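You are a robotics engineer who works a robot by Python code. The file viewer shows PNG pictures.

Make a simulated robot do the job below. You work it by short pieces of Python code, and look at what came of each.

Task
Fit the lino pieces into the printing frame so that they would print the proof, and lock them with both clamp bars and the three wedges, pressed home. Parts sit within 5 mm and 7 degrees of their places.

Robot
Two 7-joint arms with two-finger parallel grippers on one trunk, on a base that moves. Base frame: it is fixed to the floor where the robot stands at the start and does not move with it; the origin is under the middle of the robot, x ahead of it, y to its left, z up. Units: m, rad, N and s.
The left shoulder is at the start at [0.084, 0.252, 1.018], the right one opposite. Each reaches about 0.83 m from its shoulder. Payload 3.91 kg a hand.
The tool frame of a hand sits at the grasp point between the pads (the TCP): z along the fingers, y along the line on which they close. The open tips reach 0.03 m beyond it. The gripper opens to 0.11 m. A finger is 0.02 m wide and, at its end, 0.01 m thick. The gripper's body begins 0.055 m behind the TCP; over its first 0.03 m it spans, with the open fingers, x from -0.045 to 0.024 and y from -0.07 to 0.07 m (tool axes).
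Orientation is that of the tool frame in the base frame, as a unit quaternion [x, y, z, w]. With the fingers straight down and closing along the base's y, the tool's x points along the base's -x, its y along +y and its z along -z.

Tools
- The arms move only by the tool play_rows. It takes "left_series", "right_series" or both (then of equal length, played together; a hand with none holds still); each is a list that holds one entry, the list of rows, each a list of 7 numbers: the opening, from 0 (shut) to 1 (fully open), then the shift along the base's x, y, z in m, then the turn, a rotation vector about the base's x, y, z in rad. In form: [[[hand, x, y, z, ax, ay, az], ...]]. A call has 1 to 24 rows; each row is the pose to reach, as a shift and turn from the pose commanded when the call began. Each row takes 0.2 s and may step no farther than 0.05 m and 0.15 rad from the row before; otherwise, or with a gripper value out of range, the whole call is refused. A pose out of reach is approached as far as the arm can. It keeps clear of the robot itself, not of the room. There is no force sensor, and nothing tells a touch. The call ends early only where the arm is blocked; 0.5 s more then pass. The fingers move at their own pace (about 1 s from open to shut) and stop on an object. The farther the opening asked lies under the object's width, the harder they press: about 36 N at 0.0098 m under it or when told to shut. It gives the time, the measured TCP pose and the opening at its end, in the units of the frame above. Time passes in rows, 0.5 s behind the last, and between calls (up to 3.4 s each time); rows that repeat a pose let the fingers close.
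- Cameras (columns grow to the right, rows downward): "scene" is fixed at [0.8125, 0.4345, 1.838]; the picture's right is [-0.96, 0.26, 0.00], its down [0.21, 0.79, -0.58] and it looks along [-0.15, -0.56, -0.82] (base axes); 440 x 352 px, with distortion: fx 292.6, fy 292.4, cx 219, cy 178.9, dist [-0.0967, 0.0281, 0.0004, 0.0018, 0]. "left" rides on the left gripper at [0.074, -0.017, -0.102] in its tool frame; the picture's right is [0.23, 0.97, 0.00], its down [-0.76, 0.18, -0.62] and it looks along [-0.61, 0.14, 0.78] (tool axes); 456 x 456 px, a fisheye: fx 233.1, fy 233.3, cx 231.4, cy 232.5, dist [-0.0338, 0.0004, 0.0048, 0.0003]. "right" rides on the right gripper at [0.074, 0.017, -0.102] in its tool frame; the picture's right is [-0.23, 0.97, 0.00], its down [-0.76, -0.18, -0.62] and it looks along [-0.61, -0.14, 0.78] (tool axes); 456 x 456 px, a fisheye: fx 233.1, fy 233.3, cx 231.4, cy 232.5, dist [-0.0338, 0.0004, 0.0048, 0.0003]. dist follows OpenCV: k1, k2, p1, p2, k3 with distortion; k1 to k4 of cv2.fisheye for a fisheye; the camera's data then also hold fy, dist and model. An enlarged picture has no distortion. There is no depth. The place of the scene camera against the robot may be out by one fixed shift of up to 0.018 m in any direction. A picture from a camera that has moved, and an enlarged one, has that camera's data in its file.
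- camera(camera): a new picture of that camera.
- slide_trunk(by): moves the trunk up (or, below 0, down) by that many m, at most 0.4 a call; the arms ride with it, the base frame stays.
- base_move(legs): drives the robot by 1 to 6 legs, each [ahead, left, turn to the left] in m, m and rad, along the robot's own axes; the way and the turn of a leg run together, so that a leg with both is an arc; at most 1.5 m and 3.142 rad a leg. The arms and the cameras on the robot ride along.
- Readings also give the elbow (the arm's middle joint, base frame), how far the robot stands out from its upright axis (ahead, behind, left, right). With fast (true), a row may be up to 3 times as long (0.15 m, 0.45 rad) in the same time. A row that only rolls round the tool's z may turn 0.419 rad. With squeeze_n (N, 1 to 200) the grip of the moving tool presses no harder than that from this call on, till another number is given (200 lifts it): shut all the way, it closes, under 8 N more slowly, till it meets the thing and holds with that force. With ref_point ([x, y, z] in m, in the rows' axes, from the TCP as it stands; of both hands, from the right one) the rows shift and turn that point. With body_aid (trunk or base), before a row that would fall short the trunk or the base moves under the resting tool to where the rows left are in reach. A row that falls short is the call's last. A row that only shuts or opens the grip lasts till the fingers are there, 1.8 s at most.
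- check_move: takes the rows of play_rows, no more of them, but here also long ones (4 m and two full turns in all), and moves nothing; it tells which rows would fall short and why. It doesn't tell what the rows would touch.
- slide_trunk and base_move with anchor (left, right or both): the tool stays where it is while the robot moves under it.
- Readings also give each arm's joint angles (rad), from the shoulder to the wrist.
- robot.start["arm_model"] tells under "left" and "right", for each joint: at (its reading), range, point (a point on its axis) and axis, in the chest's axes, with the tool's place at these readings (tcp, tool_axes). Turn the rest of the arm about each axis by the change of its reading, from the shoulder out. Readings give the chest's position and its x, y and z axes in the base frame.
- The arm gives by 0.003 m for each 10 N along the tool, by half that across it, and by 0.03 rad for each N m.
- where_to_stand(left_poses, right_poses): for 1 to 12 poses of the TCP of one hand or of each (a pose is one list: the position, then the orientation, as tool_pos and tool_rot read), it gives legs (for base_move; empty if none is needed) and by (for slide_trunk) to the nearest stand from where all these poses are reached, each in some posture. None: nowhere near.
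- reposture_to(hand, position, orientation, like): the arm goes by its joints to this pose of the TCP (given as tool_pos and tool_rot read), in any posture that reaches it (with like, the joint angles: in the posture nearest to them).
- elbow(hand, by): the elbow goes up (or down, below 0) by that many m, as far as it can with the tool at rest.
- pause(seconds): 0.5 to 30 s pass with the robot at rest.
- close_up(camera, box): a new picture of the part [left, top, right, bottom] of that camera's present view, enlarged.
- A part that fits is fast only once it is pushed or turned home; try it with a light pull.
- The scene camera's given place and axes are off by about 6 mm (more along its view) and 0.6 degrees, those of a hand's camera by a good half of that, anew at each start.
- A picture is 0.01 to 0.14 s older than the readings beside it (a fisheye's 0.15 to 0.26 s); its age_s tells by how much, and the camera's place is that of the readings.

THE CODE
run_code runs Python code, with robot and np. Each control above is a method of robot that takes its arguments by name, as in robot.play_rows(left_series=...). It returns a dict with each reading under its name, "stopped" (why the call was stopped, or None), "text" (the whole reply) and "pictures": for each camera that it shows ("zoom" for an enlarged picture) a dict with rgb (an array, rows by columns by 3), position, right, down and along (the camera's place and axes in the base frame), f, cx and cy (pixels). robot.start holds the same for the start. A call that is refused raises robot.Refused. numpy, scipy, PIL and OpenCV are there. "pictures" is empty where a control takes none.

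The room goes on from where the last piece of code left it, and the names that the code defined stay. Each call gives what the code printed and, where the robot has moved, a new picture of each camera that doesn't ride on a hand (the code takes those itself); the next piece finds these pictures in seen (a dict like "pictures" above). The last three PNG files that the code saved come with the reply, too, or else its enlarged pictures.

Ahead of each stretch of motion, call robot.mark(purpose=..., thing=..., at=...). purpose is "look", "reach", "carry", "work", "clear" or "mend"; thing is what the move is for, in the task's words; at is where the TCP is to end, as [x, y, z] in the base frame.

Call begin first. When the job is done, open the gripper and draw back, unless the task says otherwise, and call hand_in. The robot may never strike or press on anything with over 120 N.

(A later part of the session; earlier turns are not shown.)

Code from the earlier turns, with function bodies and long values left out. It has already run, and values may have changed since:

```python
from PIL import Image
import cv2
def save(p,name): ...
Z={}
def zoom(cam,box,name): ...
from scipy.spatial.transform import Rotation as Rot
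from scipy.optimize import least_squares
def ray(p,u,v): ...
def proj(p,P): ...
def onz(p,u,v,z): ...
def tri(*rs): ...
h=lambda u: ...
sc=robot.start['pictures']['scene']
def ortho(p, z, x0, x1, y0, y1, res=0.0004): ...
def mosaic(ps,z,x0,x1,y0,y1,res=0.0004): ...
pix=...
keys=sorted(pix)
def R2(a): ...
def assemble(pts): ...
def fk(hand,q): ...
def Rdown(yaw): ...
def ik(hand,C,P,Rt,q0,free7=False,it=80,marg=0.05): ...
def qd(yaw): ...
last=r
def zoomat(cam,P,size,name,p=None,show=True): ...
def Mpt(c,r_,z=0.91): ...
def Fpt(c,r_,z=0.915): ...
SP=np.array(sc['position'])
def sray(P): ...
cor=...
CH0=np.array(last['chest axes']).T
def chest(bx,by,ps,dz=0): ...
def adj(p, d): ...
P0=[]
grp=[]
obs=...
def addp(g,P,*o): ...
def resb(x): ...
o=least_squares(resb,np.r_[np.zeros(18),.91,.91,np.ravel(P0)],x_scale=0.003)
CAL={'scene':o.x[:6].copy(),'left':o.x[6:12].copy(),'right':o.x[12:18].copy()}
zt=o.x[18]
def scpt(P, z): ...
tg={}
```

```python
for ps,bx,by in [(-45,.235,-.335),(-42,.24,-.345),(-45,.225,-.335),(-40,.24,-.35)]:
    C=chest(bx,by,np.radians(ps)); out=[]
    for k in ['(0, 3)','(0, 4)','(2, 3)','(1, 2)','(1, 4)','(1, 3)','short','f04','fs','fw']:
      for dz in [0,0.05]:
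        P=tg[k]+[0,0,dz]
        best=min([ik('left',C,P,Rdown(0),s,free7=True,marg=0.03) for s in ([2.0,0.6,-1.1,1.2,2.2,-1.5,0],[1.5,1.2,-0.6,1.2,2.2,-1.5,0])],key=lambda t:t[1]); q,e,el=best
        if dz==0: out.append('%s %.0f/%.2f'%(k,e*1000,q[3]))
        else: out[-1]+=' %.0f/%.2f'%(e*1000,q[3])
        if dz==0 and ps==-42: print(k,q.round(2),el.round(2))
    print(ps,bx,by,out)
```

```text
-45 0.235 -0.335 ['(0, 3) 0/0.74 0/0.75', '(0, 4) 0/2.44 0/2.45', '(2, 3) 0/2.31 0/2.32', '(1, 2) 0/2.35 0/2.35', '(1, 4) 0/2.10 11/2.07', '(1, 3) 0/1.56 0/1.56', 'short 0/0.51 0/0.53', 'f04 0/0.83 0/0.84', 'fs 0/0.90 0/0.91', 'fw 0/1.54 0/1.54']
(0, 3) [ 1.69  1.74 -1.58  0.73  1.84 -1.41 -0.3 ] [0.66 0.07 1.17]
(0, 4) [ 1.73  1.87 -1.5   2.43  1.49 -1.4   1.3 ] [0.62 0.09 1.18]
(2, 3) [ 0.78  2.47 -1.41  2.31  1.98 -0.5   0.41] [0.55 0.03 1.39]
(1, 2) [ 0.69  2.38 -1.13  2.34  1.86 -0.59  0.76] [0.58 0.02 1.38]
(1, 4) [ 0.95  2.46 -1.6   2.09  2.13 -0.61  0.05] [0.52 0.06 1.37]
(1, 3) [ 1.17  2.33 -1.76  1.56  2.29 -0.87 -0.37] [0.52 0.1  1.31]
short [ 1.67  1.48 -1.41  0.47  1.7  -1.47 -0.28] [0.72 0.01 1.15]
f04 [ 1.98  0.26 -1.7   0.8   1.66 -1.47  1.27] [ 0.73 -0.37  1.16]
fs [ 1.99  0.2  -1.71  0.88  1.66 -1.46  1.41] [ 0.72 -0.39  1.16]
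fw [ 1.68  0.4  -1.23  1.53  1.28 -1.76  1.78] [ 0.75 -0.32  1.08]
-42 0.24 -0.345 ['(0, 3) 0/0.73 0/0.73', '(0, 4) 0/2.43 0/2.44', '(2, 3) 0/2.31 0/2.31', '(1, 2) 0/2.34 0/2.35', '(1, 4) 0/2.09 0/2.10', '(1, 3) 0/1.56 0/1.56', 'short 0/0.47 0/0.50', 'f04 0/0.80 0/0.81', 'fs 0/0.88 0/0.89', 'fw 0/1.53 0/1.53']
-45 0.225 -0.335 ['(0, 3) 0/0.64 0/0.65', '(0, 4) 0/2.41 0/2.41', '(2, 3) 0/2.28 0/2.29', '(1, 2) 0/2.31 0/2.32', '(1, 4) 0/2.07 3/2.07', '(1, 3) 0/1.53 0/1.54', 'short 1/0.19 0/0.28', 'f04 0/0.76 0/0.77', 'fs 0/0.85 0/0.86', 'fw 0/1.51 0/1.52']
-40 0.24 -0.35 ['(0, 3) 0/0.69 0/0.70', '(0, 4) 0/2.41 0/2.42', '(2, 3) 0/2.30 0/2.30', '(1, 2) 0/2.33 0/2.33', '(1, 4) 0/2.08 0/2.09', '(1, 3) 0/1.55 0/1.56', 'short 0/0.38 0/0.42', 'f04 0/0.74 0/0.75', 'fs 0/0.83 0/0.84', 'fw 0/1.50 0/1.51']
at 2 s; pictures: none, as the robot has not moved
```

```python
robot.mark(purpose='reach',thing='lino piece with the cut corner',at=[0.92,-0.10,0.94])
r=robot.base_move(legs=[[0.25,-0.25,-0.75]]); print(r['text']); last=r
```

```text
time: 5.6
left_tool_pos: [0.4573, -0.5011, 1.2976]
left_tool_rot: [0.358, 0.934, -0.001, 0.001]
left_grip_width: 0.11
left_joint angles: [2.525, 0.358, -1.206, 1.663, 2.185, -2.012, 1.545]
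left_elbow: [0.6139, -0.275, 1.3406]
right_tool_pos: [0.261, -0.799, 1.2847]
right_tool_rot: [0.357, 0.934, 0.0, 0.001]
right_grip_width: 0.1101
right_joint angles: [0.143, 2.482, 0.702, 1.681, 2.463, -1.658, 0.614]
right_elbow: [-0.0374, -0.7428, 1.4224]
trunk travel left (down, up): [-0.427, 0.088]
robot x, y, heading: [0.1381, -0.3132, -0.73]
stands out: [0.464, 0.28, 0.413, 0.522]
chest position: [0.1697, -0.341, 1.1737]
chest axes: [[0.6804, -0.611, -0.4047], [0.6682, 0.744, 0.0002], [0.3009, -0.2706, 0.9144]]
at 6 s; pictures: scene
```

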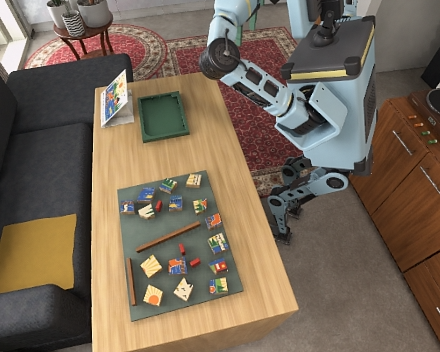

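```python
for c in ['left','right']:
    p=robot.camera(camera=c)['pictures'][c]; Z[c+'2']=p
    Image.fromarray(p['rgb']).resize((912,912),Image.LANCZOS).save(c+'2.png')
zoom('scene',[240,130,370,260],'rb3')
```

```text
rb3 2.62 times; it has an f, cx and cy of its own (351, 440, 3) 766.7 -11.2 131.6
at 6 s; pictures: left2.png, right2.png, rb3.png
```

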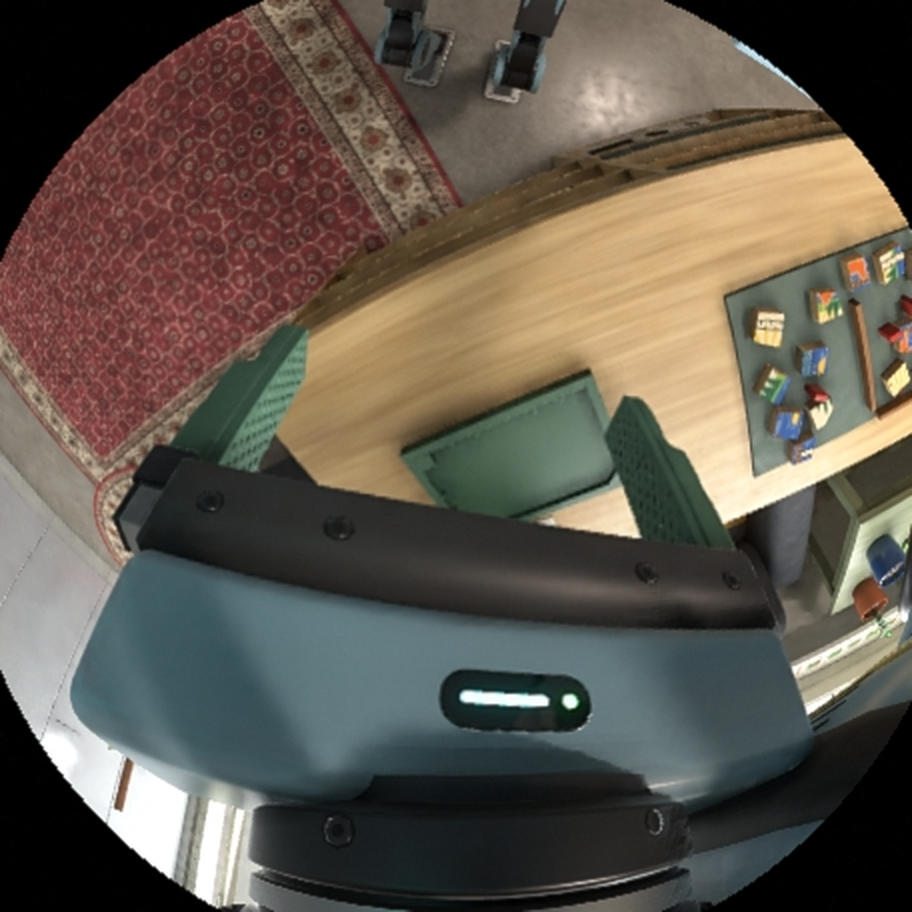

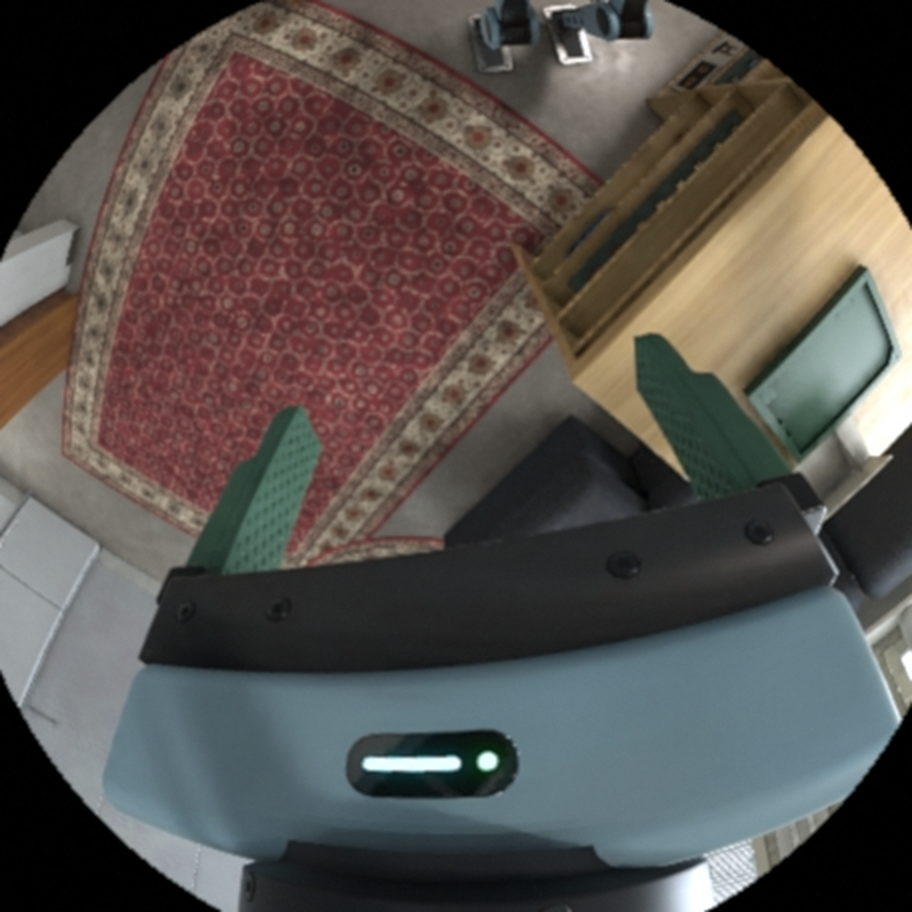

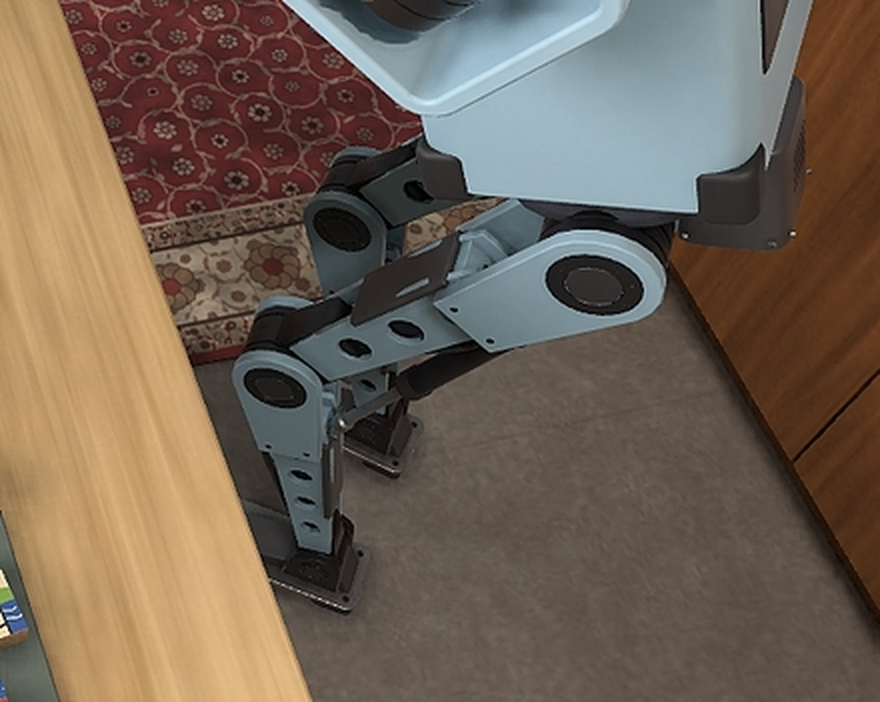

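```python
L2=adj(Z['left2'],CAL['left']); S3=adj(Z['rb3'],CAL['scene'])
print('knee outer face centre',tri(ray(S3,h(276),h(386)),ray(L2,h(541),h(72))))
print('knee front',onz(S3,h(233),h(372),0.46),onz(L2,h(535),h(93),0.46))
print('toe',onz(L2,h(518),h(101),0.02))
for uv in [(462,206),(560,158),(720,110)]: print('cabinet foot',onz(L2,h(uv[0]),h(uv[1]),0.0))
for uv in [(310,337),(480,245),(640,183),(830,136)]: print('edge',onz(L2,h(uv[0]),h(uv[1]),0.89))
zoomat('left',[0.79,-0.59,0.9],130,'l2_fr'); zoomat('left',[0.84,-0.15,0.91],100,'l2_mat'); zoomat('right',[0.79,-0.59,0.9],100,'r2_fr');
```

```text
knee outer face centre (array([ 0.29833787, -0.24907382,  0.45534406]), [0.0084, 0.0084])
knee front [ 0.32904924 -0.27086933  0.46      ] [ 0.34276161 -0.28590755  0.46      ]
toe [ 0.32239012 -0.25853121  0.02      ]
cabinet foot [ 0.53936474 -0.55425856  0.        ]
cabinet foot [ 0.53138279 -0.22976807  0.        ]
cabinet foot [0.5463228  0.33777115 0.        ]
edge [ 0.48797487 -0.7308216   0.89      ]
edge [ 0.49454727 -0.49995208  0.89      ]
edge [ 0.50191932 -0.30589236  0.89      ]
edge [ 0.51210359 -0.00863556  0.89      ]
at 6 s; pictures: l2_fr.png, l2_mat.png, r2_fr.png
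```

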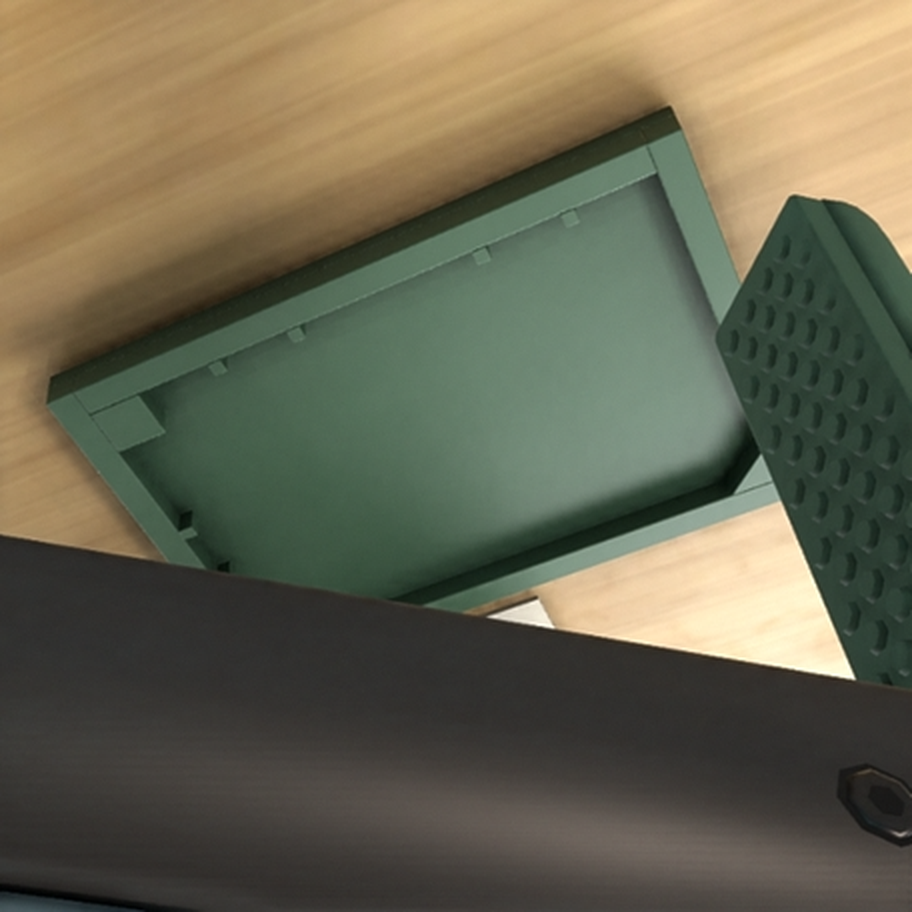

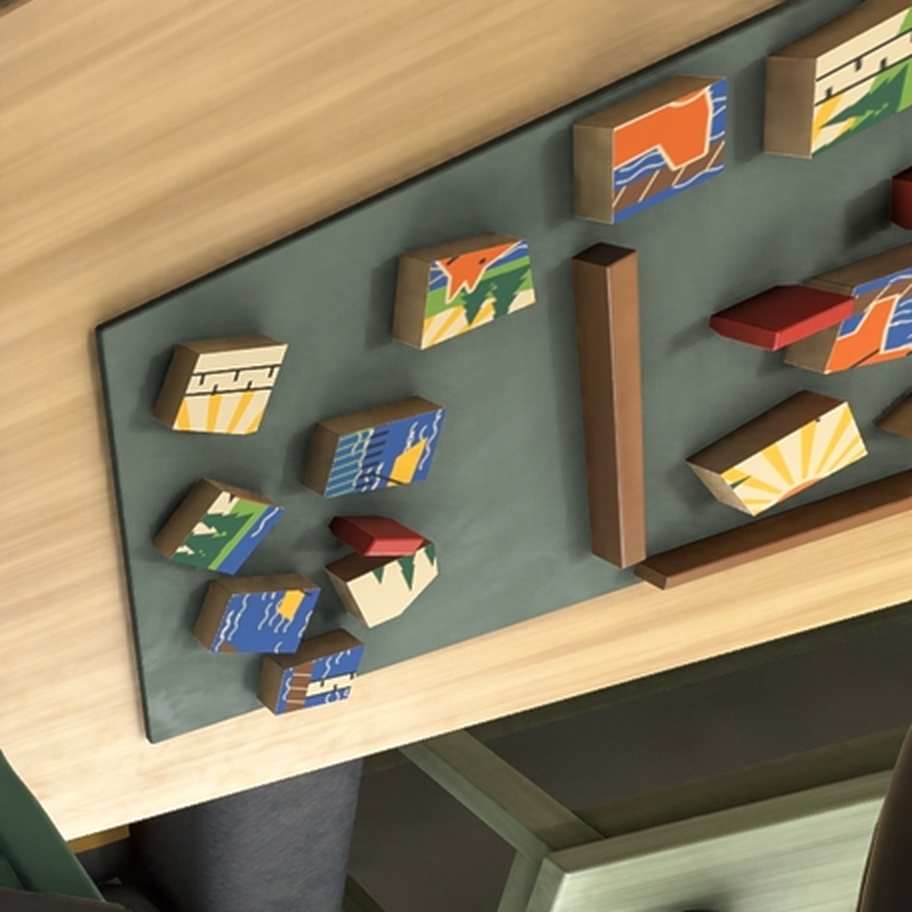

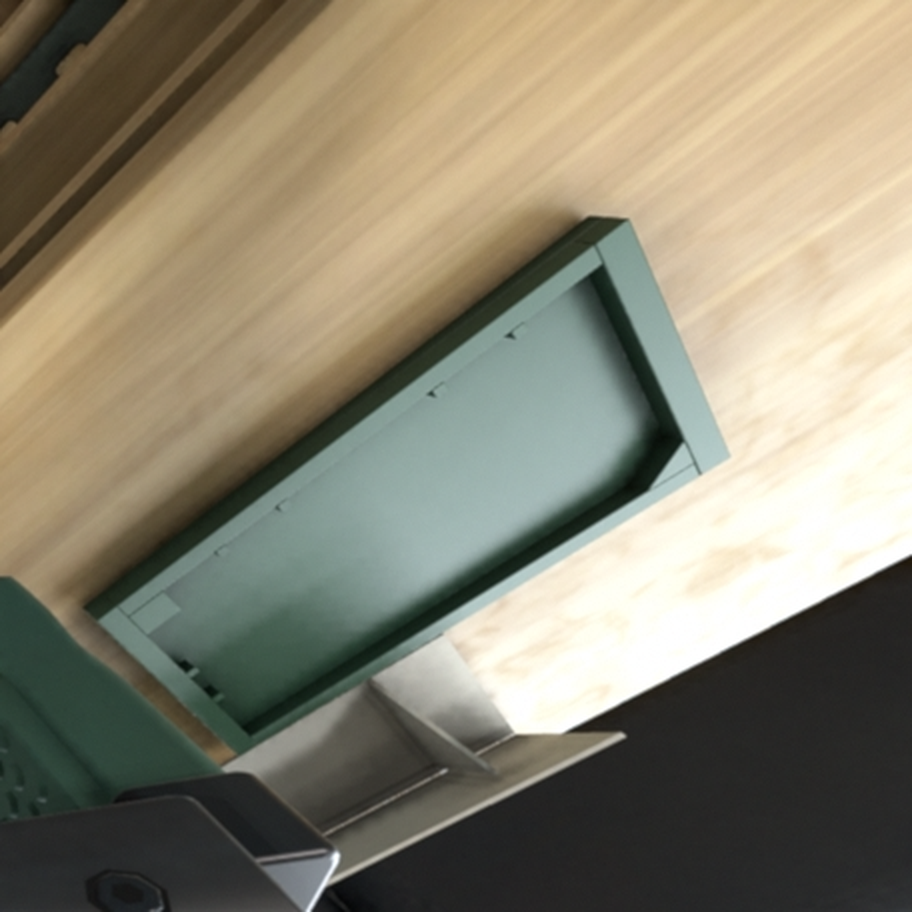

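```python
r=robot.base_move(legs=[[0.096,0.051,-0.02]]); print(r['text']); last=r
p=robot.camera(camera='left')['pictures']['left']; Z['left3']=p
zoomat('left',[0.79,-0.59,0.9],150,'l3_fr'); zoomat('left',[0.84,-0.15,0.91],100,'l3_mat'); zoomat('left',[0.8,0.1,0.91],76,'l3_mat2');
```

```text
time: 10.9
left_tool_pos: [0.5511, -0.5321, 1.2967]
left_tool_rot: [0.365, 0.931, 0.0, 0.001]
left_grip_width: 0.11
left_joint angles: [2.527, 0.358, -1.206, 1.663, 2.185, -2.012, 1.545]
left_elbow: [0.7153, -0.3144, 1.3403]
right_tool_pos: [0.3499, -0.8265, 1.2838]
right_tool_rot: [0.367, 0.93, 0.0, 0.001]
right_grip_width: 0.1101
right_joint angles: [0.143, 2.482, 0.702, 1.681, 2.463, -1.658, 0.614]
right_elbow: [0.0486, -0.7652, 1.4247]
trunk travel left (down, up): [-0.427, 0.088]
robot x, y, heading: [0.2374, -0.34, -0.753]
stands out: [0.463, 0.28, 0.414, 0.522]
chest position: [0.2683, -0.3658, 1.1742]
chest axes: [[0.669, -0.6236, -0.4044], [0.6819, 0.7315, 0.0], [0.2958, -0.2757, 0.9146]]
stopped in leg 1: the robot was blocked (the scanner: something stands in the base's way); the commanded pose is now the measured one
at 11 s; pictures: scene, l3_fr.png, l3_mat.png, l3_mat2.png
```

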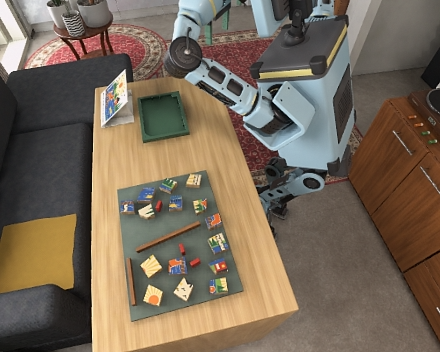

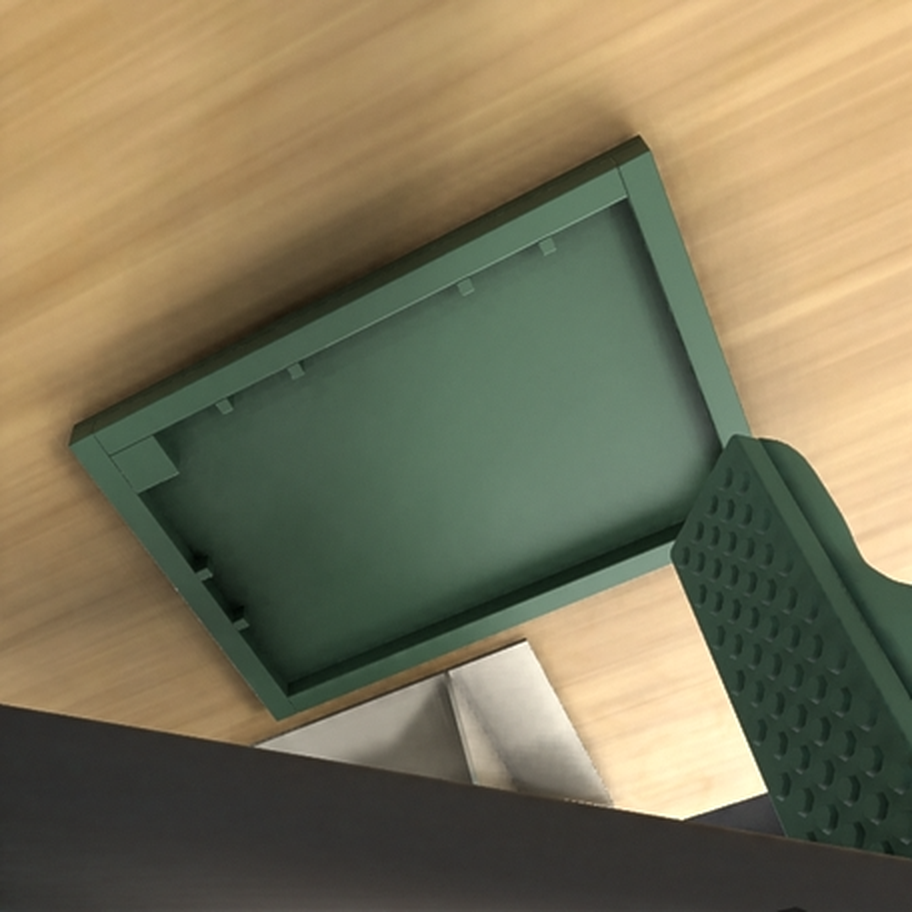

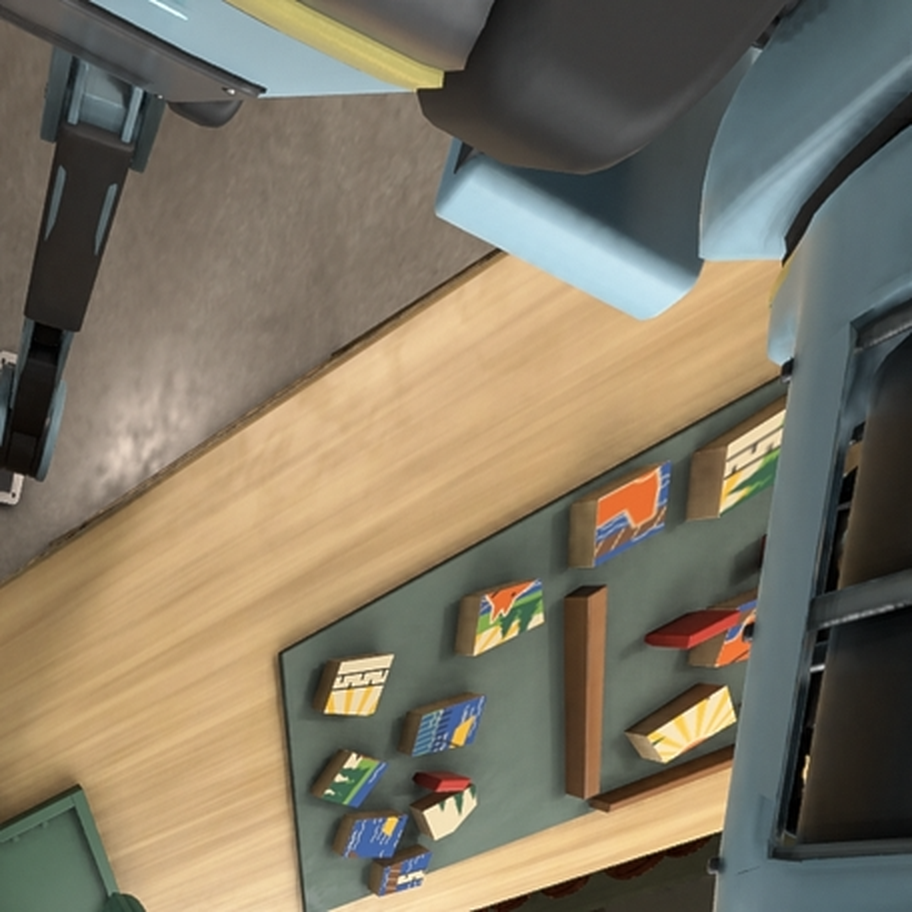

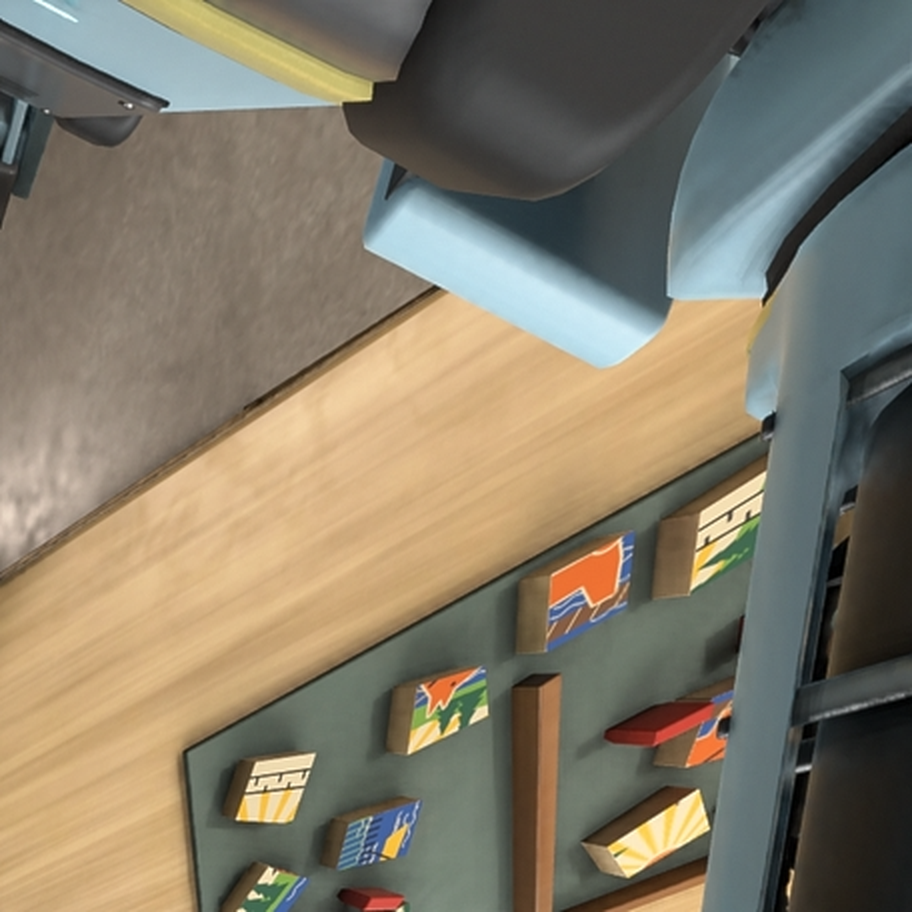

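```python
def Rq(q): return Rot.from_quat(q).as_matrix()
def drawpts(p,Ps,name,lines=None,sc_=2,col=(255,0,255)):
    im=cv2.resize(np.ascontiguousarray(p['rgb']).astype(np.uint8),None,fx=sc_,fy=sc_,interpolation=cv2.INTER_CUBIC)
    for P in Ps:
        u,v=(proj(p,P)+.5)*sc_-.5; cv2.circle(im,(int(u*16),int(v*16)),40,col,1,cv2.LINE_AA,4)
    for L in lines or []:
        uv=(proj(p,np.array(L))+.5)*sc_-.5; cv2.polylines(im,[np.round(uv*16).astype(np.int32)],True,col,1,cv2.LINE_AA,4)
    if name: Image.fromarray(im).save(name)
    return im
tp=np.array(last['left_tool_pos']); tR=Rq(last['left_tool_rot'])
for s,n in [(1,'fp'),(-1,'fm')]:
    q=zoomat('left',tp+tR@[0,s*0.055,0.012],90,n,show=False)
    drawpts(q,[],n+'.png',lines=[[tp+tR@[x,s*0.055,z] for x,z in [(-.01,-.03),(-.01,.03),(.01,.03),(.01,-.03)]]])
    print(tR.T@(q['position']-tp),(tR.T@np.stack([q['right'],q['down'],q['along']],1)).T.round(4))
```

```text
[ 0.07334345 -0.01502412 -0.10114774] [[ 0.2242  0.9745  0.0004]
 [-0.7623  0.1756 -0.6229]
 [-0.6071  0.1395  0.7823]]
[ 0.07334345 -0.01502412 -0.10114774] [[ 0.2242  0.9745  0.0004]
 [-0.7623  0.1756 -0.6229]
 [-0.6071  0.1395  0.7823]]
at 11 s; pictures: fp.png, fm.png
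```

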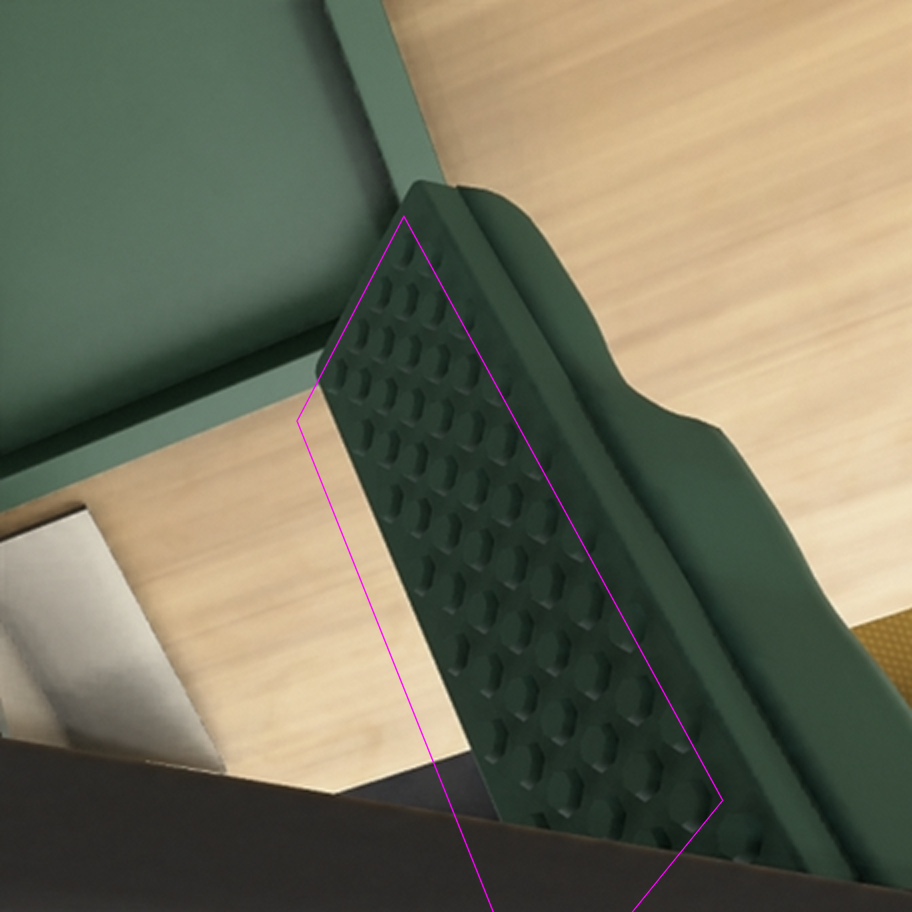

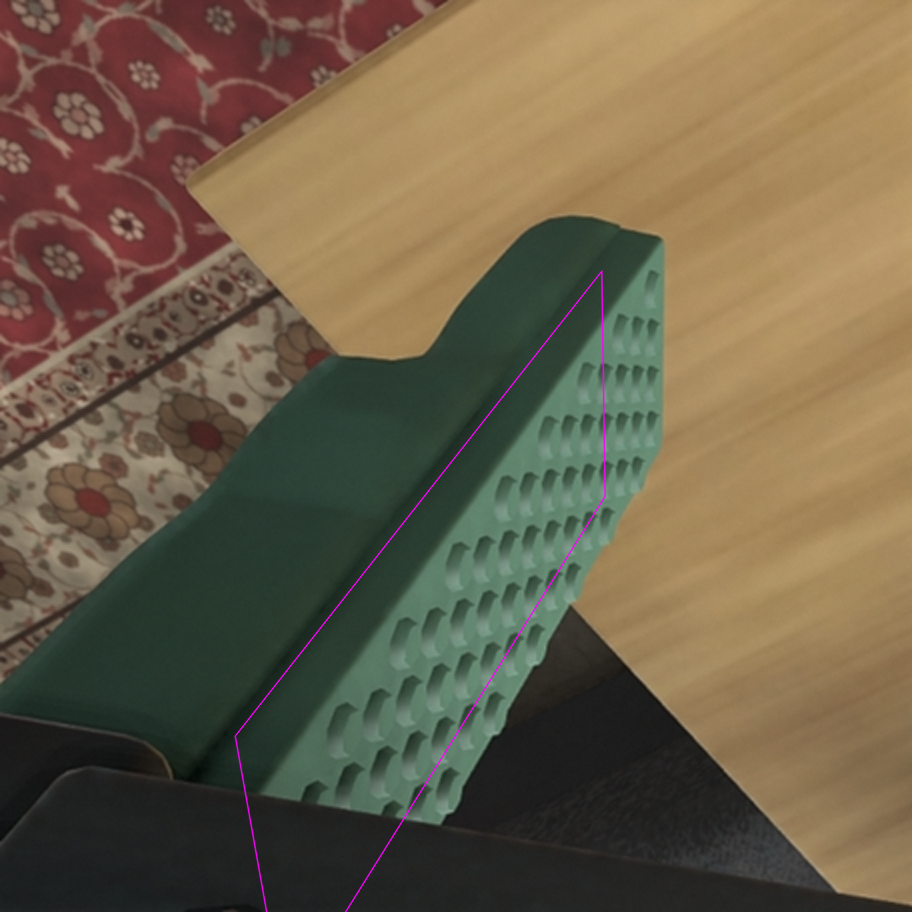

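```python
for i in range(3):
    r=robot.camera(camera='left'); p=r['pictures']['left']; print([k for k in r],r['text'][:300],p['position'],p['right'],p['along'])
r=robot.check_move(left_series=[[[1,0.37,0.43,-0.25,0,0,0.9]]]); print(r)
```

```text
['stopped', 'text', 'taken', 'pictures'] taken [ 0.4869 -0.4932  1.3977] [ 0.4978  0.8672 -0.0001] [ 0.5416 -0.3109 -0.7811]
['stopped', 'text', 'taken', 'pictures'] taken [ 0.4869 -0.4932  1.3977] [ 0.4978  0.8672 -0.0001] [ 0.5416 -0.3109 -0.7811]
['stopped', 'text', 'taken', 'pictures'] taken [ 0.4869 -0.4932  1.3977] [ 0.4978  0.8672 -0.0001] [ 0.5416 -0.3109 -0.7811]
{'stopped': None, 'text': 'every row is in reach', 'every row is in reach': '', 'pictures': {}}
at 11 s; pictures: scene
```

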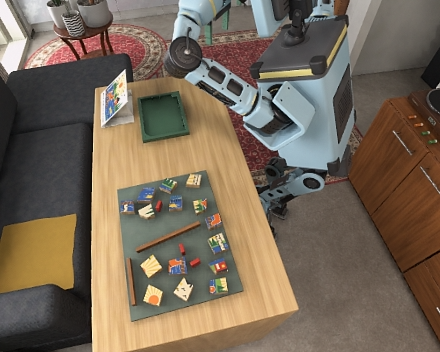

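```python
# nominal mount from the start picture (tool exactly down)
p0=Z['left0']; Rc0=np.stack([p0['right'],p0['down'],p0['along']],1); U,_,Vt=np.linalg.svd(Rc0); Rc0=U@Vt
RM=Rdown(0).T@Rc0; PM=np.array([0.074,-0.017,-0.102]); print(RM.T.round(4))
def toolcam(p,d=None):
    q=dict(p); q['position']=PM; q['right'],q['down'],q['along']=RM.T
    return adj(q,CAL['left'] if d is None else d)
def tool_from_pic(p):
    Rc=np.stack([p['right'],p['down'],p['along']],1); U,_,Vt=np.linalg.svd(Rc); R=U@Vt@RM.T
    return np.array(p['position'])-R@PM,R
def linedist(p,A,B,uv):
    a,b=proj(p,np.array([A,B])); n=np.array([b[1]-a[1],a[0]-b[0]]); n/=np.linalg.norm(n); return (np.array(uv)-a)@n
padobs=[('fp',0.055,dict(tip=[(405,203),(325,350)],px=[(440,217),(620,535),(809,868)],mx=[(325,398),(410,603),(499,819)])),
        ('fm',-0.055,dict(tip=[(664,260),(662,425)],px=[(640,270),(450,533),(262,793)],mx=[(650,470),(560,622),(444,822)]))]
def padres(d,hw):
    r=[]
    for n,y,o_ in padobs:
        c=toolcam(Z[n],d)
        for uv in o_['tip']: r.append(linedist(c,[-.01,y,.03],[.01,y,.03],h(np.array(uv))))
        for uv in o_['px']: r.append(linedist(c,[hw,y,.03],[hw,y,-.03],h(np.array(uv))))
        for uv in o_['mx']: r.append(linedist(c,[-hw,y,.03],[-hw,y,-.03],h(np.array(uv))))
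    return np.array(r)
o=least_squares(lambda x:np.r_[padres(x[:6],x[6])/1.0,x[:3]/0.003,x[3:6]/0.008,(x[6]-0.01)/0.0005],np.r_[np.zeros(6),.01],x_scale=0.001)
print(o.x.round(4),o.fun.round(1),np.sqrt(np.diag(np.linalg.inv(o.jac.T@o.jac))).round(4))
print(toolcam(Z['fp'],o.x[:6])['position'])
padcal=o.x.copy()
```

```text
[[ 0.2276  0.9738 -0.    ]
 [-0.7606  0.1777 -0.6244]
 [-0.608   0.1421  0.7811]]
[-0.0022  0.0033 -0.0037 -0.006   0.0038 -0.0029  0.0098] [-0.2  0.4 -0.   0.1  0.4  0.4 -0.  -0.8  0.1 -0.1  0.3  0.3  0.3  0.1 -0.6 -0.5 -0.7  1.1 -1.2 -0.8  0.5 -0.4 -0.5] [0.0004 0.0003 0.0002 0.0024 0.0027 0.0019 0.0001]
[ 0.07322662 -0.01906168 -0.10694797]
at 11 s; pictures: none, as the robot has not moved
```

```python
from scipy.ndimage import map_coordinates, gaussian_filter
CAL['left']=padcal[:6].copy()
def samp(img,uv):
    return np.stack([map_coordinates(img[...,c],[uv[...,1],uv[...,0]],order=1,mode='nearest') for c in range(3)],-1)
def fit_edge(cam,A,B,rng=0.0015,t0=0.1,t1=0.9,n=40,up=np.array([0,0,1.]),vis=None,img=None):
    img=np.asarray(cam['rgb'],float) if img is None else img
    A=np.array(A);B=np.array(B); d=(B-A)/np.linalg.norm(B-A); nr=np.cross(d,up)
    ts=np.linspace(t0,t1,n); ss=np.linspace(-rng*1.6,rng*1.6,97)
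    P=A+ts[:,None,None]*(B-A)+ss[None,:,None]*nr
    uv=proj(cam,P); H,W=img.shape[:2]
    ok=((uv[...,0]>1)&(uv[...,0]<W-2)&(uv[...,1]>1)&(uv[...,1]<H-2)).all(1)
    if vis is not None: ok&=vis(P[:,48])
    if ok.sum()<8: return None
    g=np.linalg.norm(np.gradient(gaussian_filter(samp(img,uv),(0,1,0)),axis=1),axis=-1); g=g/(g.max(1,keepdims=True)+2)
    cand=np.linspace(-rng,rng,61); best=(-1,0,0); tt=(ts-t0)/(t1-t0); idx=np.where(ok)[0]
    S=cand[:,None,None]*(1-tt[idx])+cand[None,:,None]*tt[idx]
    sc_=map_coordinates(g,[np.broadcast_to(idx,S.shape),(S-ss[0])/(ss[1]-ss[0])],order=1).mean(-1)
    i,j=np.unravel_index(sc_.argmax(),sc_.shape)
    return A+t0*(B-A)+cand[i]*nr, A+t1*(B-A)+cand[j]*nr, sc_.max()
def isect(a,b,c,d):
    t=np.linalg.solve(np.c_[(b-a)[:2],(c-d)[:2]],(c-a)[:2]); return a+t[0]*(b-a)
def fit_poly(cam,poly,rng=0.0015,vis=None,up=np.array([0,0,1.])):
    n=len(poly); E=[];S=[]
    for i in range(n):
        e=fit_edge(cam,poly[i],poly[(i+1)%n],rng,vis=vis,up=up)
        if e is None: e=(poly[i],poly[(i+1)%n],0)
        E.append(e[:2]);S.append(round(e[2],2))
    return np.array([isect(*E[i-1],*E[i]) for i in range(n)]),S
pix[(2,2)]=[(360,368),(467,388),(469,522),(325,513)]
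pix[(0,0)]=[(957,204),(1005,198),(1044,319),(921,339),(913,266)]
SZ={};polyS={};tiles=[]
for k in keys:
    P=np.array([Mpt(*c) for c in pix[k]]); q=zoomat('scene',P.mean(0),72,'s%d%d'%k,p=sc,show=False); SZ[k]=q
    P,S=fit_poly(q,P,0.002); P,S=fit_poly(q,P,0.001); polyS[k]=P
    c=P.mean(0); im,_=ortho(q,0.91,c[0]-.045,c[0]+.045,c[1]-.045,c[1]+.045,0.0003); im=np.ascontiguousarray(im[:300,:300])
    uv=np.c_[(c[1]+.045-P[:,1]),(c[0]+.045-P[:,0])]/0.0003
    cv2.polylines(im,[np.round(uv*16).astype(np.int32)],True,(255,0,255),1,cv2.LINE_AA,4); tiles.append(im); print(k,S)
Image.fromarray(np.vstack([np.hstack(tiles[i*5:i*5+5]) for i in range(3)])).save('tiles.png')
```

```text
(0, 0) [np.float64(0.86), np.float64(0.81), np.float64(0.7), np.float64(0.57), np.float64(0.68)]
(0, 1) [np.float64(0.79), np.float64(0.82), np.float64(0.25), np.float64(0.83)]
(0, 2) [np.float64(0.81), np.float64(0.82), np.float64(0.75), np.float64(0.83)]
(0, 3) [np.float64(0.85), np.float64(0.79), np.float64(0.82), np.float64(0.67)]
(0, 4) [np.float64(0.7), np.float64(0.8), np.float64(0.64), np.float64(0.78)]
(1, 0) [np.float64(0.5), np.float64(0.51), np.float64(0.66), np.float64(0.41)]
(1, 1) [np.float64(0.67), np.float64(0.48), np.float64(0.63), np.float64(0.6)]
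(1, 2) [np.float64(0.76), np.float64(0.55), np.float64(0.66), np.float64(0.6)]
(1, 3) [np.float64(0.84), np.float64(0.59), np.float64(0.69), np.float64(0.74)]
(1, 4) [np.float64(0.76), np.float64(0.73), np.float64(0.63), np.float64(0.71)]
(2, 0) [np.float64(0.57), np.float64(0.59), np.float64(0.41), np.float64(0.48)]
(2, 1) [np.float64(0.51), np.float64(0.37), np.float64(0.35), np.float64(0.57)]
(2, 2) [np.float64(0.72), np.float64(0.59), np.float64(0.56), np.float64(0.54)]
(2, 3) [np.float64(0.76), np.float64(0.49), np.float64(0.67), np.float64(0.47)]
(2, 4) [np.float64(0.59), np.float64(0.39), np.float64(0.35), np.float64(0.55)]
at 11 s; pictures: tiles.png
```

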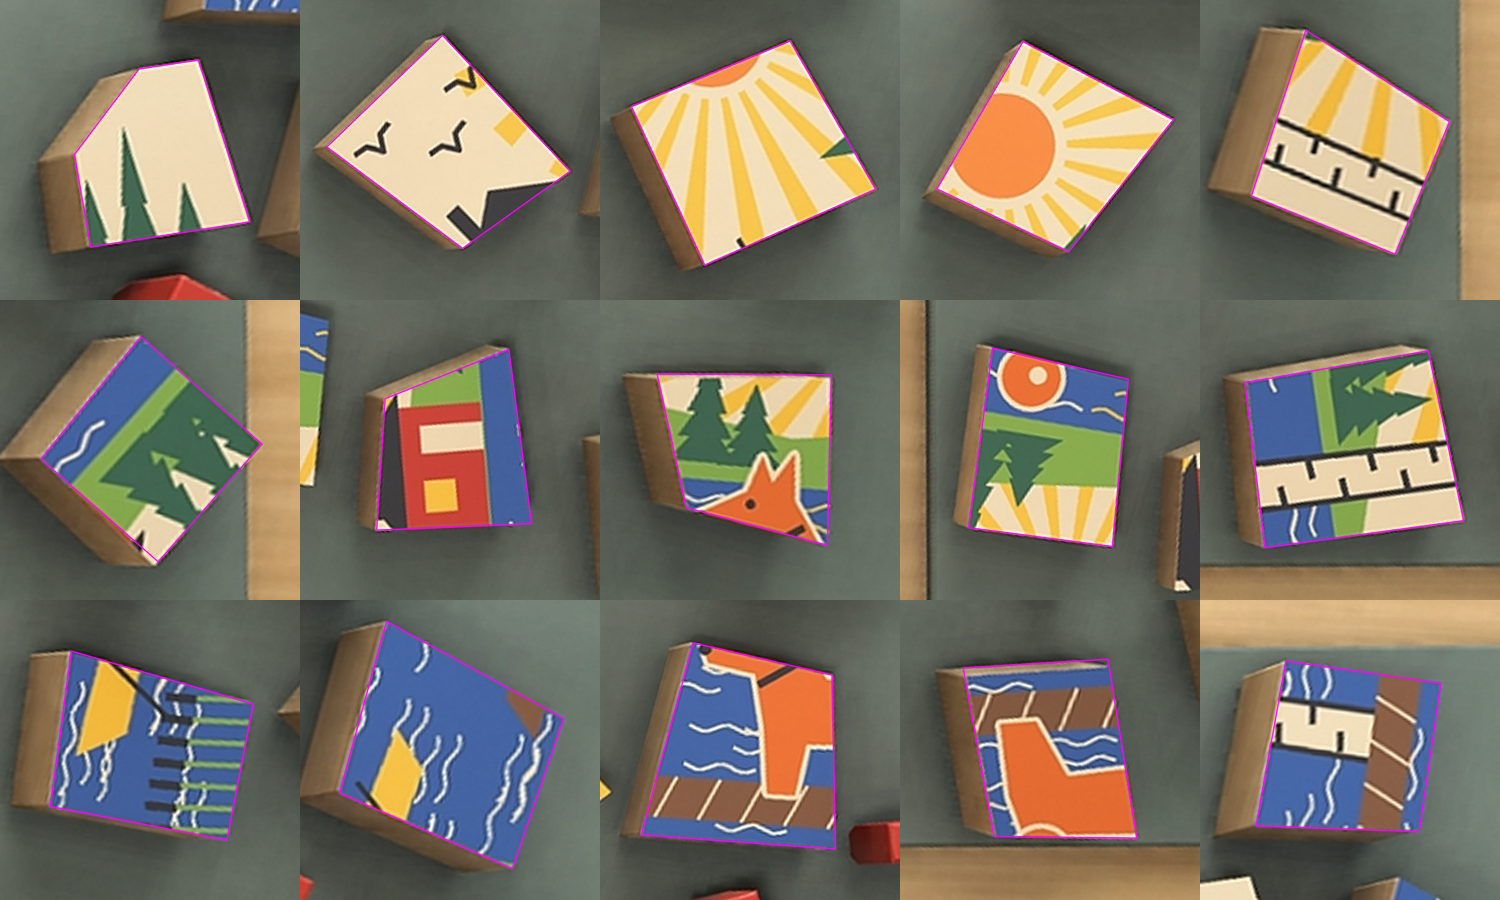

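```python
from matplotlib.path import Path as MP
```

```text
Traceback (most recent call last):
  File "code25", line 2, in <module>
    from matplotlib.path import Path as MP
ModuleNotFoundError: No module named 'matplotlib'
at 11 s; pictures: none, as the robot has not moved
```

```python
def inpoly(poly,pts,marg=0):
    poly=np.asarray(poly)[:,:2]; e=np.roll(poly,-1,0)-poly; s=np.sign(np.sum(poly[:,0]*np.roll(poly[:,1],-1)-poly[:,1]*np.roll(poly[:,0],-1)))
    d=s*(e[:,0]*(pts[:,None,1]-poly[:,1])-e[:,1]*(pts[:,None,0]-poly[:,0]))/np.linalg.norm(e,axis=1)
    return d.min(1)>marg
P=polyS[(2,3)].copy(); P[2:,0]-=0.0024; polyS[(2,3)],S=fit_poly(SZ[(2,3)],P,0.0006); print(S,(polyS[(2,3)]-P).round(4))
class Tm:  # texture template in its own plane (z=0), origin at the corners' mean
    def __init__(s,cam,polyW,T,step=0.0004):
        Ti=np.linalg.inv(T); s.poly=polyW@Ti[:3,:3].T+Ti[:3,3]; s.poly[:,2]=0; s.step=step
        g=np.arange(-0.048,0.048,step); X,Y=np.meshgrid(g,g,indexing='ij'); s.G=np.stack([X,Y,0*X],-1)
        s.mask=inpoly(s.poly,s.G.reshape(-1,3),0.0008).reshape(X.shape)
        s.img=grab(cam,s.G@T[:3,:3].T+T[:3,3])[0]
def grab(cam,P):
    uv=proj(cam,P).astype(np.float32); img=np.asarray(cam['rgb'],np.float32); H,W=img.shape[:2]
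    d=np.linalg.norm(uv[uv.shape[0]//2+1,uv.shape[1]//2]-uv[uv.shape[0]//2,uv.shape[1]//2])
    if d>1.3: img=cv2.GaussianBlur(img,(0,0),0.4*d)
    ok=(uv[...,0]>1)&(uv[...,0]<W-2)&(uv[...,1]>1)&(uv[...,1]<H-2)&((P-cam['position'])@cam['along']>0)
    return cv2.remap(img,uv[...,0],uv[...,1],cv2.INTER_CUBIC),ok
def T4(R=np.eye(3),t=(0,0,0)):
    T=np.eye(4);T[:3,:3]=R;T[:3,3]=t;return T
def Tz(x,y,z,a): return T4(Rot.from_euler('z',a).as_matrix(),(x,y,z))
def ap(T,P): return np.asarray(P)@T[:3,:3].T+T[:3,3]
def yawof(T): return np.arctan2(T[1,0],T[0,0])
def mblur(im,m,sg):
    m=m.astype(np.float32); return cv2.GaussianBlur(im*m[...,None],(0,0),sg)/(cv2.GaussianBlur(m,(0,0),sg)[...,None]+1e-6)
def coarse(cam,t,T,rng=0.012,angs=(0,),vis=None):
    best=(-1,T); n=int(rng/t.step/2); st=t.step*2
    g=np.arange(-n,t.G.shape[0]//2+n)*st-0.048; X,Y=np.meshgrid(g,g,indexing='ij'); G=np.stack([X,Y,0*X],-1)
    ti=cv2.GaussianBlur(t.img,(0,0),1.5)[::2,::2]; m=t.mask[::2,::2]
    if vis is not None: m=m&vis(ap(T,t.G[::2,::2]).reshape(-1,3)).reshape(m.shape)
    for a in angs:
        Ta=T@Tz(0,0,0,a); im,ok=grab(cam,ap(Ta,G)); im=cv2.GaussianBlur(im,(0,0),0.7)
        r=np.nan_to_num(cv2.matchTemplate(im,ti,cv2.TM_CCOEFF_NORMED,mask=np.repeat(m[...,None],3,2).astype(np.float32)),posinf=0,neginf=0)
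        i,j=np.unravel_index(r.argmax(),r.shape)
        if r[i,j]>best[0]: best=(r[i,j],Ta@Tz((i-n)*st,(j-n)*st,0,0))
    return best
def align(cam,t,T,dof=(0,1,5),vis=None,sgs=(3,1.5,0.8),its=5):
    dof=list(dof); m0=t.mask
    for sg in sgs:
        for _ in range(its):
            Pw=ap(T,t.G); im,ok=grab(cam,Pw); m=m0&ok
            if vis is not None:
                mm=np.zeros_like(m); mm[m]=vis(Pw[m]); m=mm
            if m.sum()<800: return T,0,m.sum()/m0.sum()
            a=mblur(im,m,sg); b=mblur(t.img,m,sg); me=cv2.erode(m.astype(np.uint8),np.ones((3,3),np.uint8))>0
            gx,gy=np.gradient(a,t.step,axis=(0,1)); gx=gx[me];gy=gy[me]; G=t.G[me]
            B=np.c_[b[me],np.ones(len(G)),b[me].mean(1,keepdims=True)*G[:,:2]*30]; A_=a[me]; w=np.ones(len(G))
            for _2 in range(2):
                K=np.linalg.lstsq(B*w[:,None],A_*w[:,None],rcond=None)[0]; e=A_-B@K; en=np.linalg.norm(e,axis=1); w=1/np.sqrt(1+(en/(3*np.median(en)+6))**2)
            o=T[:3,:3].T@(cam['position']-T[:3,3]); d=G-o; sx=-d[:,0]/d[:,2]; sy=-d[:,1]/d[:,2]
            gz=gx*sx[:,None]+gy*sy[:,None]
            J=np.stack([gx,gy,gz,gz*G[:,1:2],-gz*G[:,0:1],gy*G[:,0:1]-gx*G[:,1:2]],-1)[...,dof]*w[:,None,None]
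            dx=np.linalg.lstsq(J.reshape(-1,len(dof)),-(e*w[:,None]).ravel(),rcond=None)[0]; D=np.zeros(6);D[dof]=dx
            T=T@T4(cv2.Rodrigues(D[3:])[0],D[:3])
            if np.abs(D[:3]).max()<2e-5 and np.abs(D[3:]).max()<3e-4: break
    return T,1-np.mean(en**2)/np.sum(A_.var(0)),m.sum()/m0.sum()
def build_from_scene(zt):
    TM={};PO={}
    for k in keys:
        cam=adj(SZ[k],CAL['scene']); uv=proj(SZ[k],polyS[k]); Pw=np.array([onz(cam,u,v,zt) for u,v in uv])
        PO[k]=T4(t=Pw.mean(0)); TM[k]=Tm(cam,Pw,PO[k])
    return TM,PO
ZT=0.9145; TM,PO=build_from_scene(ZT)
views={'l_mat':'left','r_mat':'right','l2_mat':'left','l3_mat2':'left'}
OBS=[]
for n,c in views.items():
    cam=adj(Z[n],CAL[c])
    for k in keys:
        uv=proj(cam,ap(PO[k],TM[k].poly))
        if uv.min()<0 or uv.max()>455: continue
        s,T_=coarse(cam,TM[k],PO[k],0.024,(-.03,0,.03))
        if s<0.6: print(n,k,'no',s); continue
        T_,q,fr_=align(cam,TM[k],T_,dof=range(6),sgs=(3,2))
        print(n,k,round(float(s),2),round(float(q),2),((T_[:3,3]-PO[k][:3,3])*1000).round(1))
        if q>0.85: OBS.append((n,c,k,proj(cam,ap(T_,TM[k].poly*0.7))))
```

```text
[np.float64(0.67), np.float64(0.41), np.float64(0.59), np.float64(0.38)] [[ 0.      0.      0.    ]
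 [-0.     -0.0001  0.    ]
 [-0.0002 -0.0004  0.    ]
 [ 0.     -0.0004  0.    ]]
l_mat (0, 1) no 0.0127827125
l_mat (0, 2) no 0.13184182
l_mat (1, 1) 0.99 1.0 [ 1.5  2.3 -2.2]
l_mat (1, 3) 0.6 0.93 [-2.3  0.8  2.5]
l_mat (1, 4) 0.98 1.0 [ 2.7  2.5 -3.6]
l_mat (2, 2) no -0.03972703
l_mat (2, 3) 0.97 1.0 [ 1.7  2.5 -2.5]
r_mat (0, 4) 0.98 0.99 [-4.4 -1.4  5.5]
r_mat (2, 0) 0.97 0.99 [-5.8 -2.4  5.8]
l2_mat (0, 0) 0.99 0.99 [ 0.4 -4.8 -1.4]
l2_mat (0, 2) 0.97 0.96 [-0.9 -5.7  0.8]
l2_mat (0, 4) 0.97 0.99 [ 0.2 -4.6  0.1]
l2_mat (1, 0) 0.98 0.99 [-1.4 -6.   1.3]
l2_mat (1, 2) 0.98 0.99 [ 2.9 -1.6 -3.3]
l2_mat (2, 0) 0.97 0.97 [-1.4 -6.   1.5]
l2_mat (2, 1) 0.96 0.97 [-3.1 -7.5  2.2]
l2_mat (2, 3) 0.98 0.99 [ 3.2 -0.9 -3.4]
l2_mat (2, 4) 0.96 0.98 [-4.6 -8.9  3.4]
l3_mat2 (0, 2) 0.9 0.91 [-0.1 -4.  -1.1]
l3_mat2 (0, 3) no 0.4887554
l3_mat2 (0, 4) 0.94 0.96 [ 0.7 -3.9 -0.9]
l3_mat2 (1, 2) 0.96 0.98 [ 3.4  1.  -6.1]
l3_mat2 (1, 4) 0.74 0.87 [ 3.5  2.  -5.4]
l3_mat2 (2, 0) 0.93 0.94 [-0.6 -5.   0.1]
l3_mat2 (2, 2) no 0.5325566
l3_mat2 (2, 3) 0.97 0.98 [ 3.5  2.  -6.2]
at 11 s; pictures: none, as the robot has not moved
```

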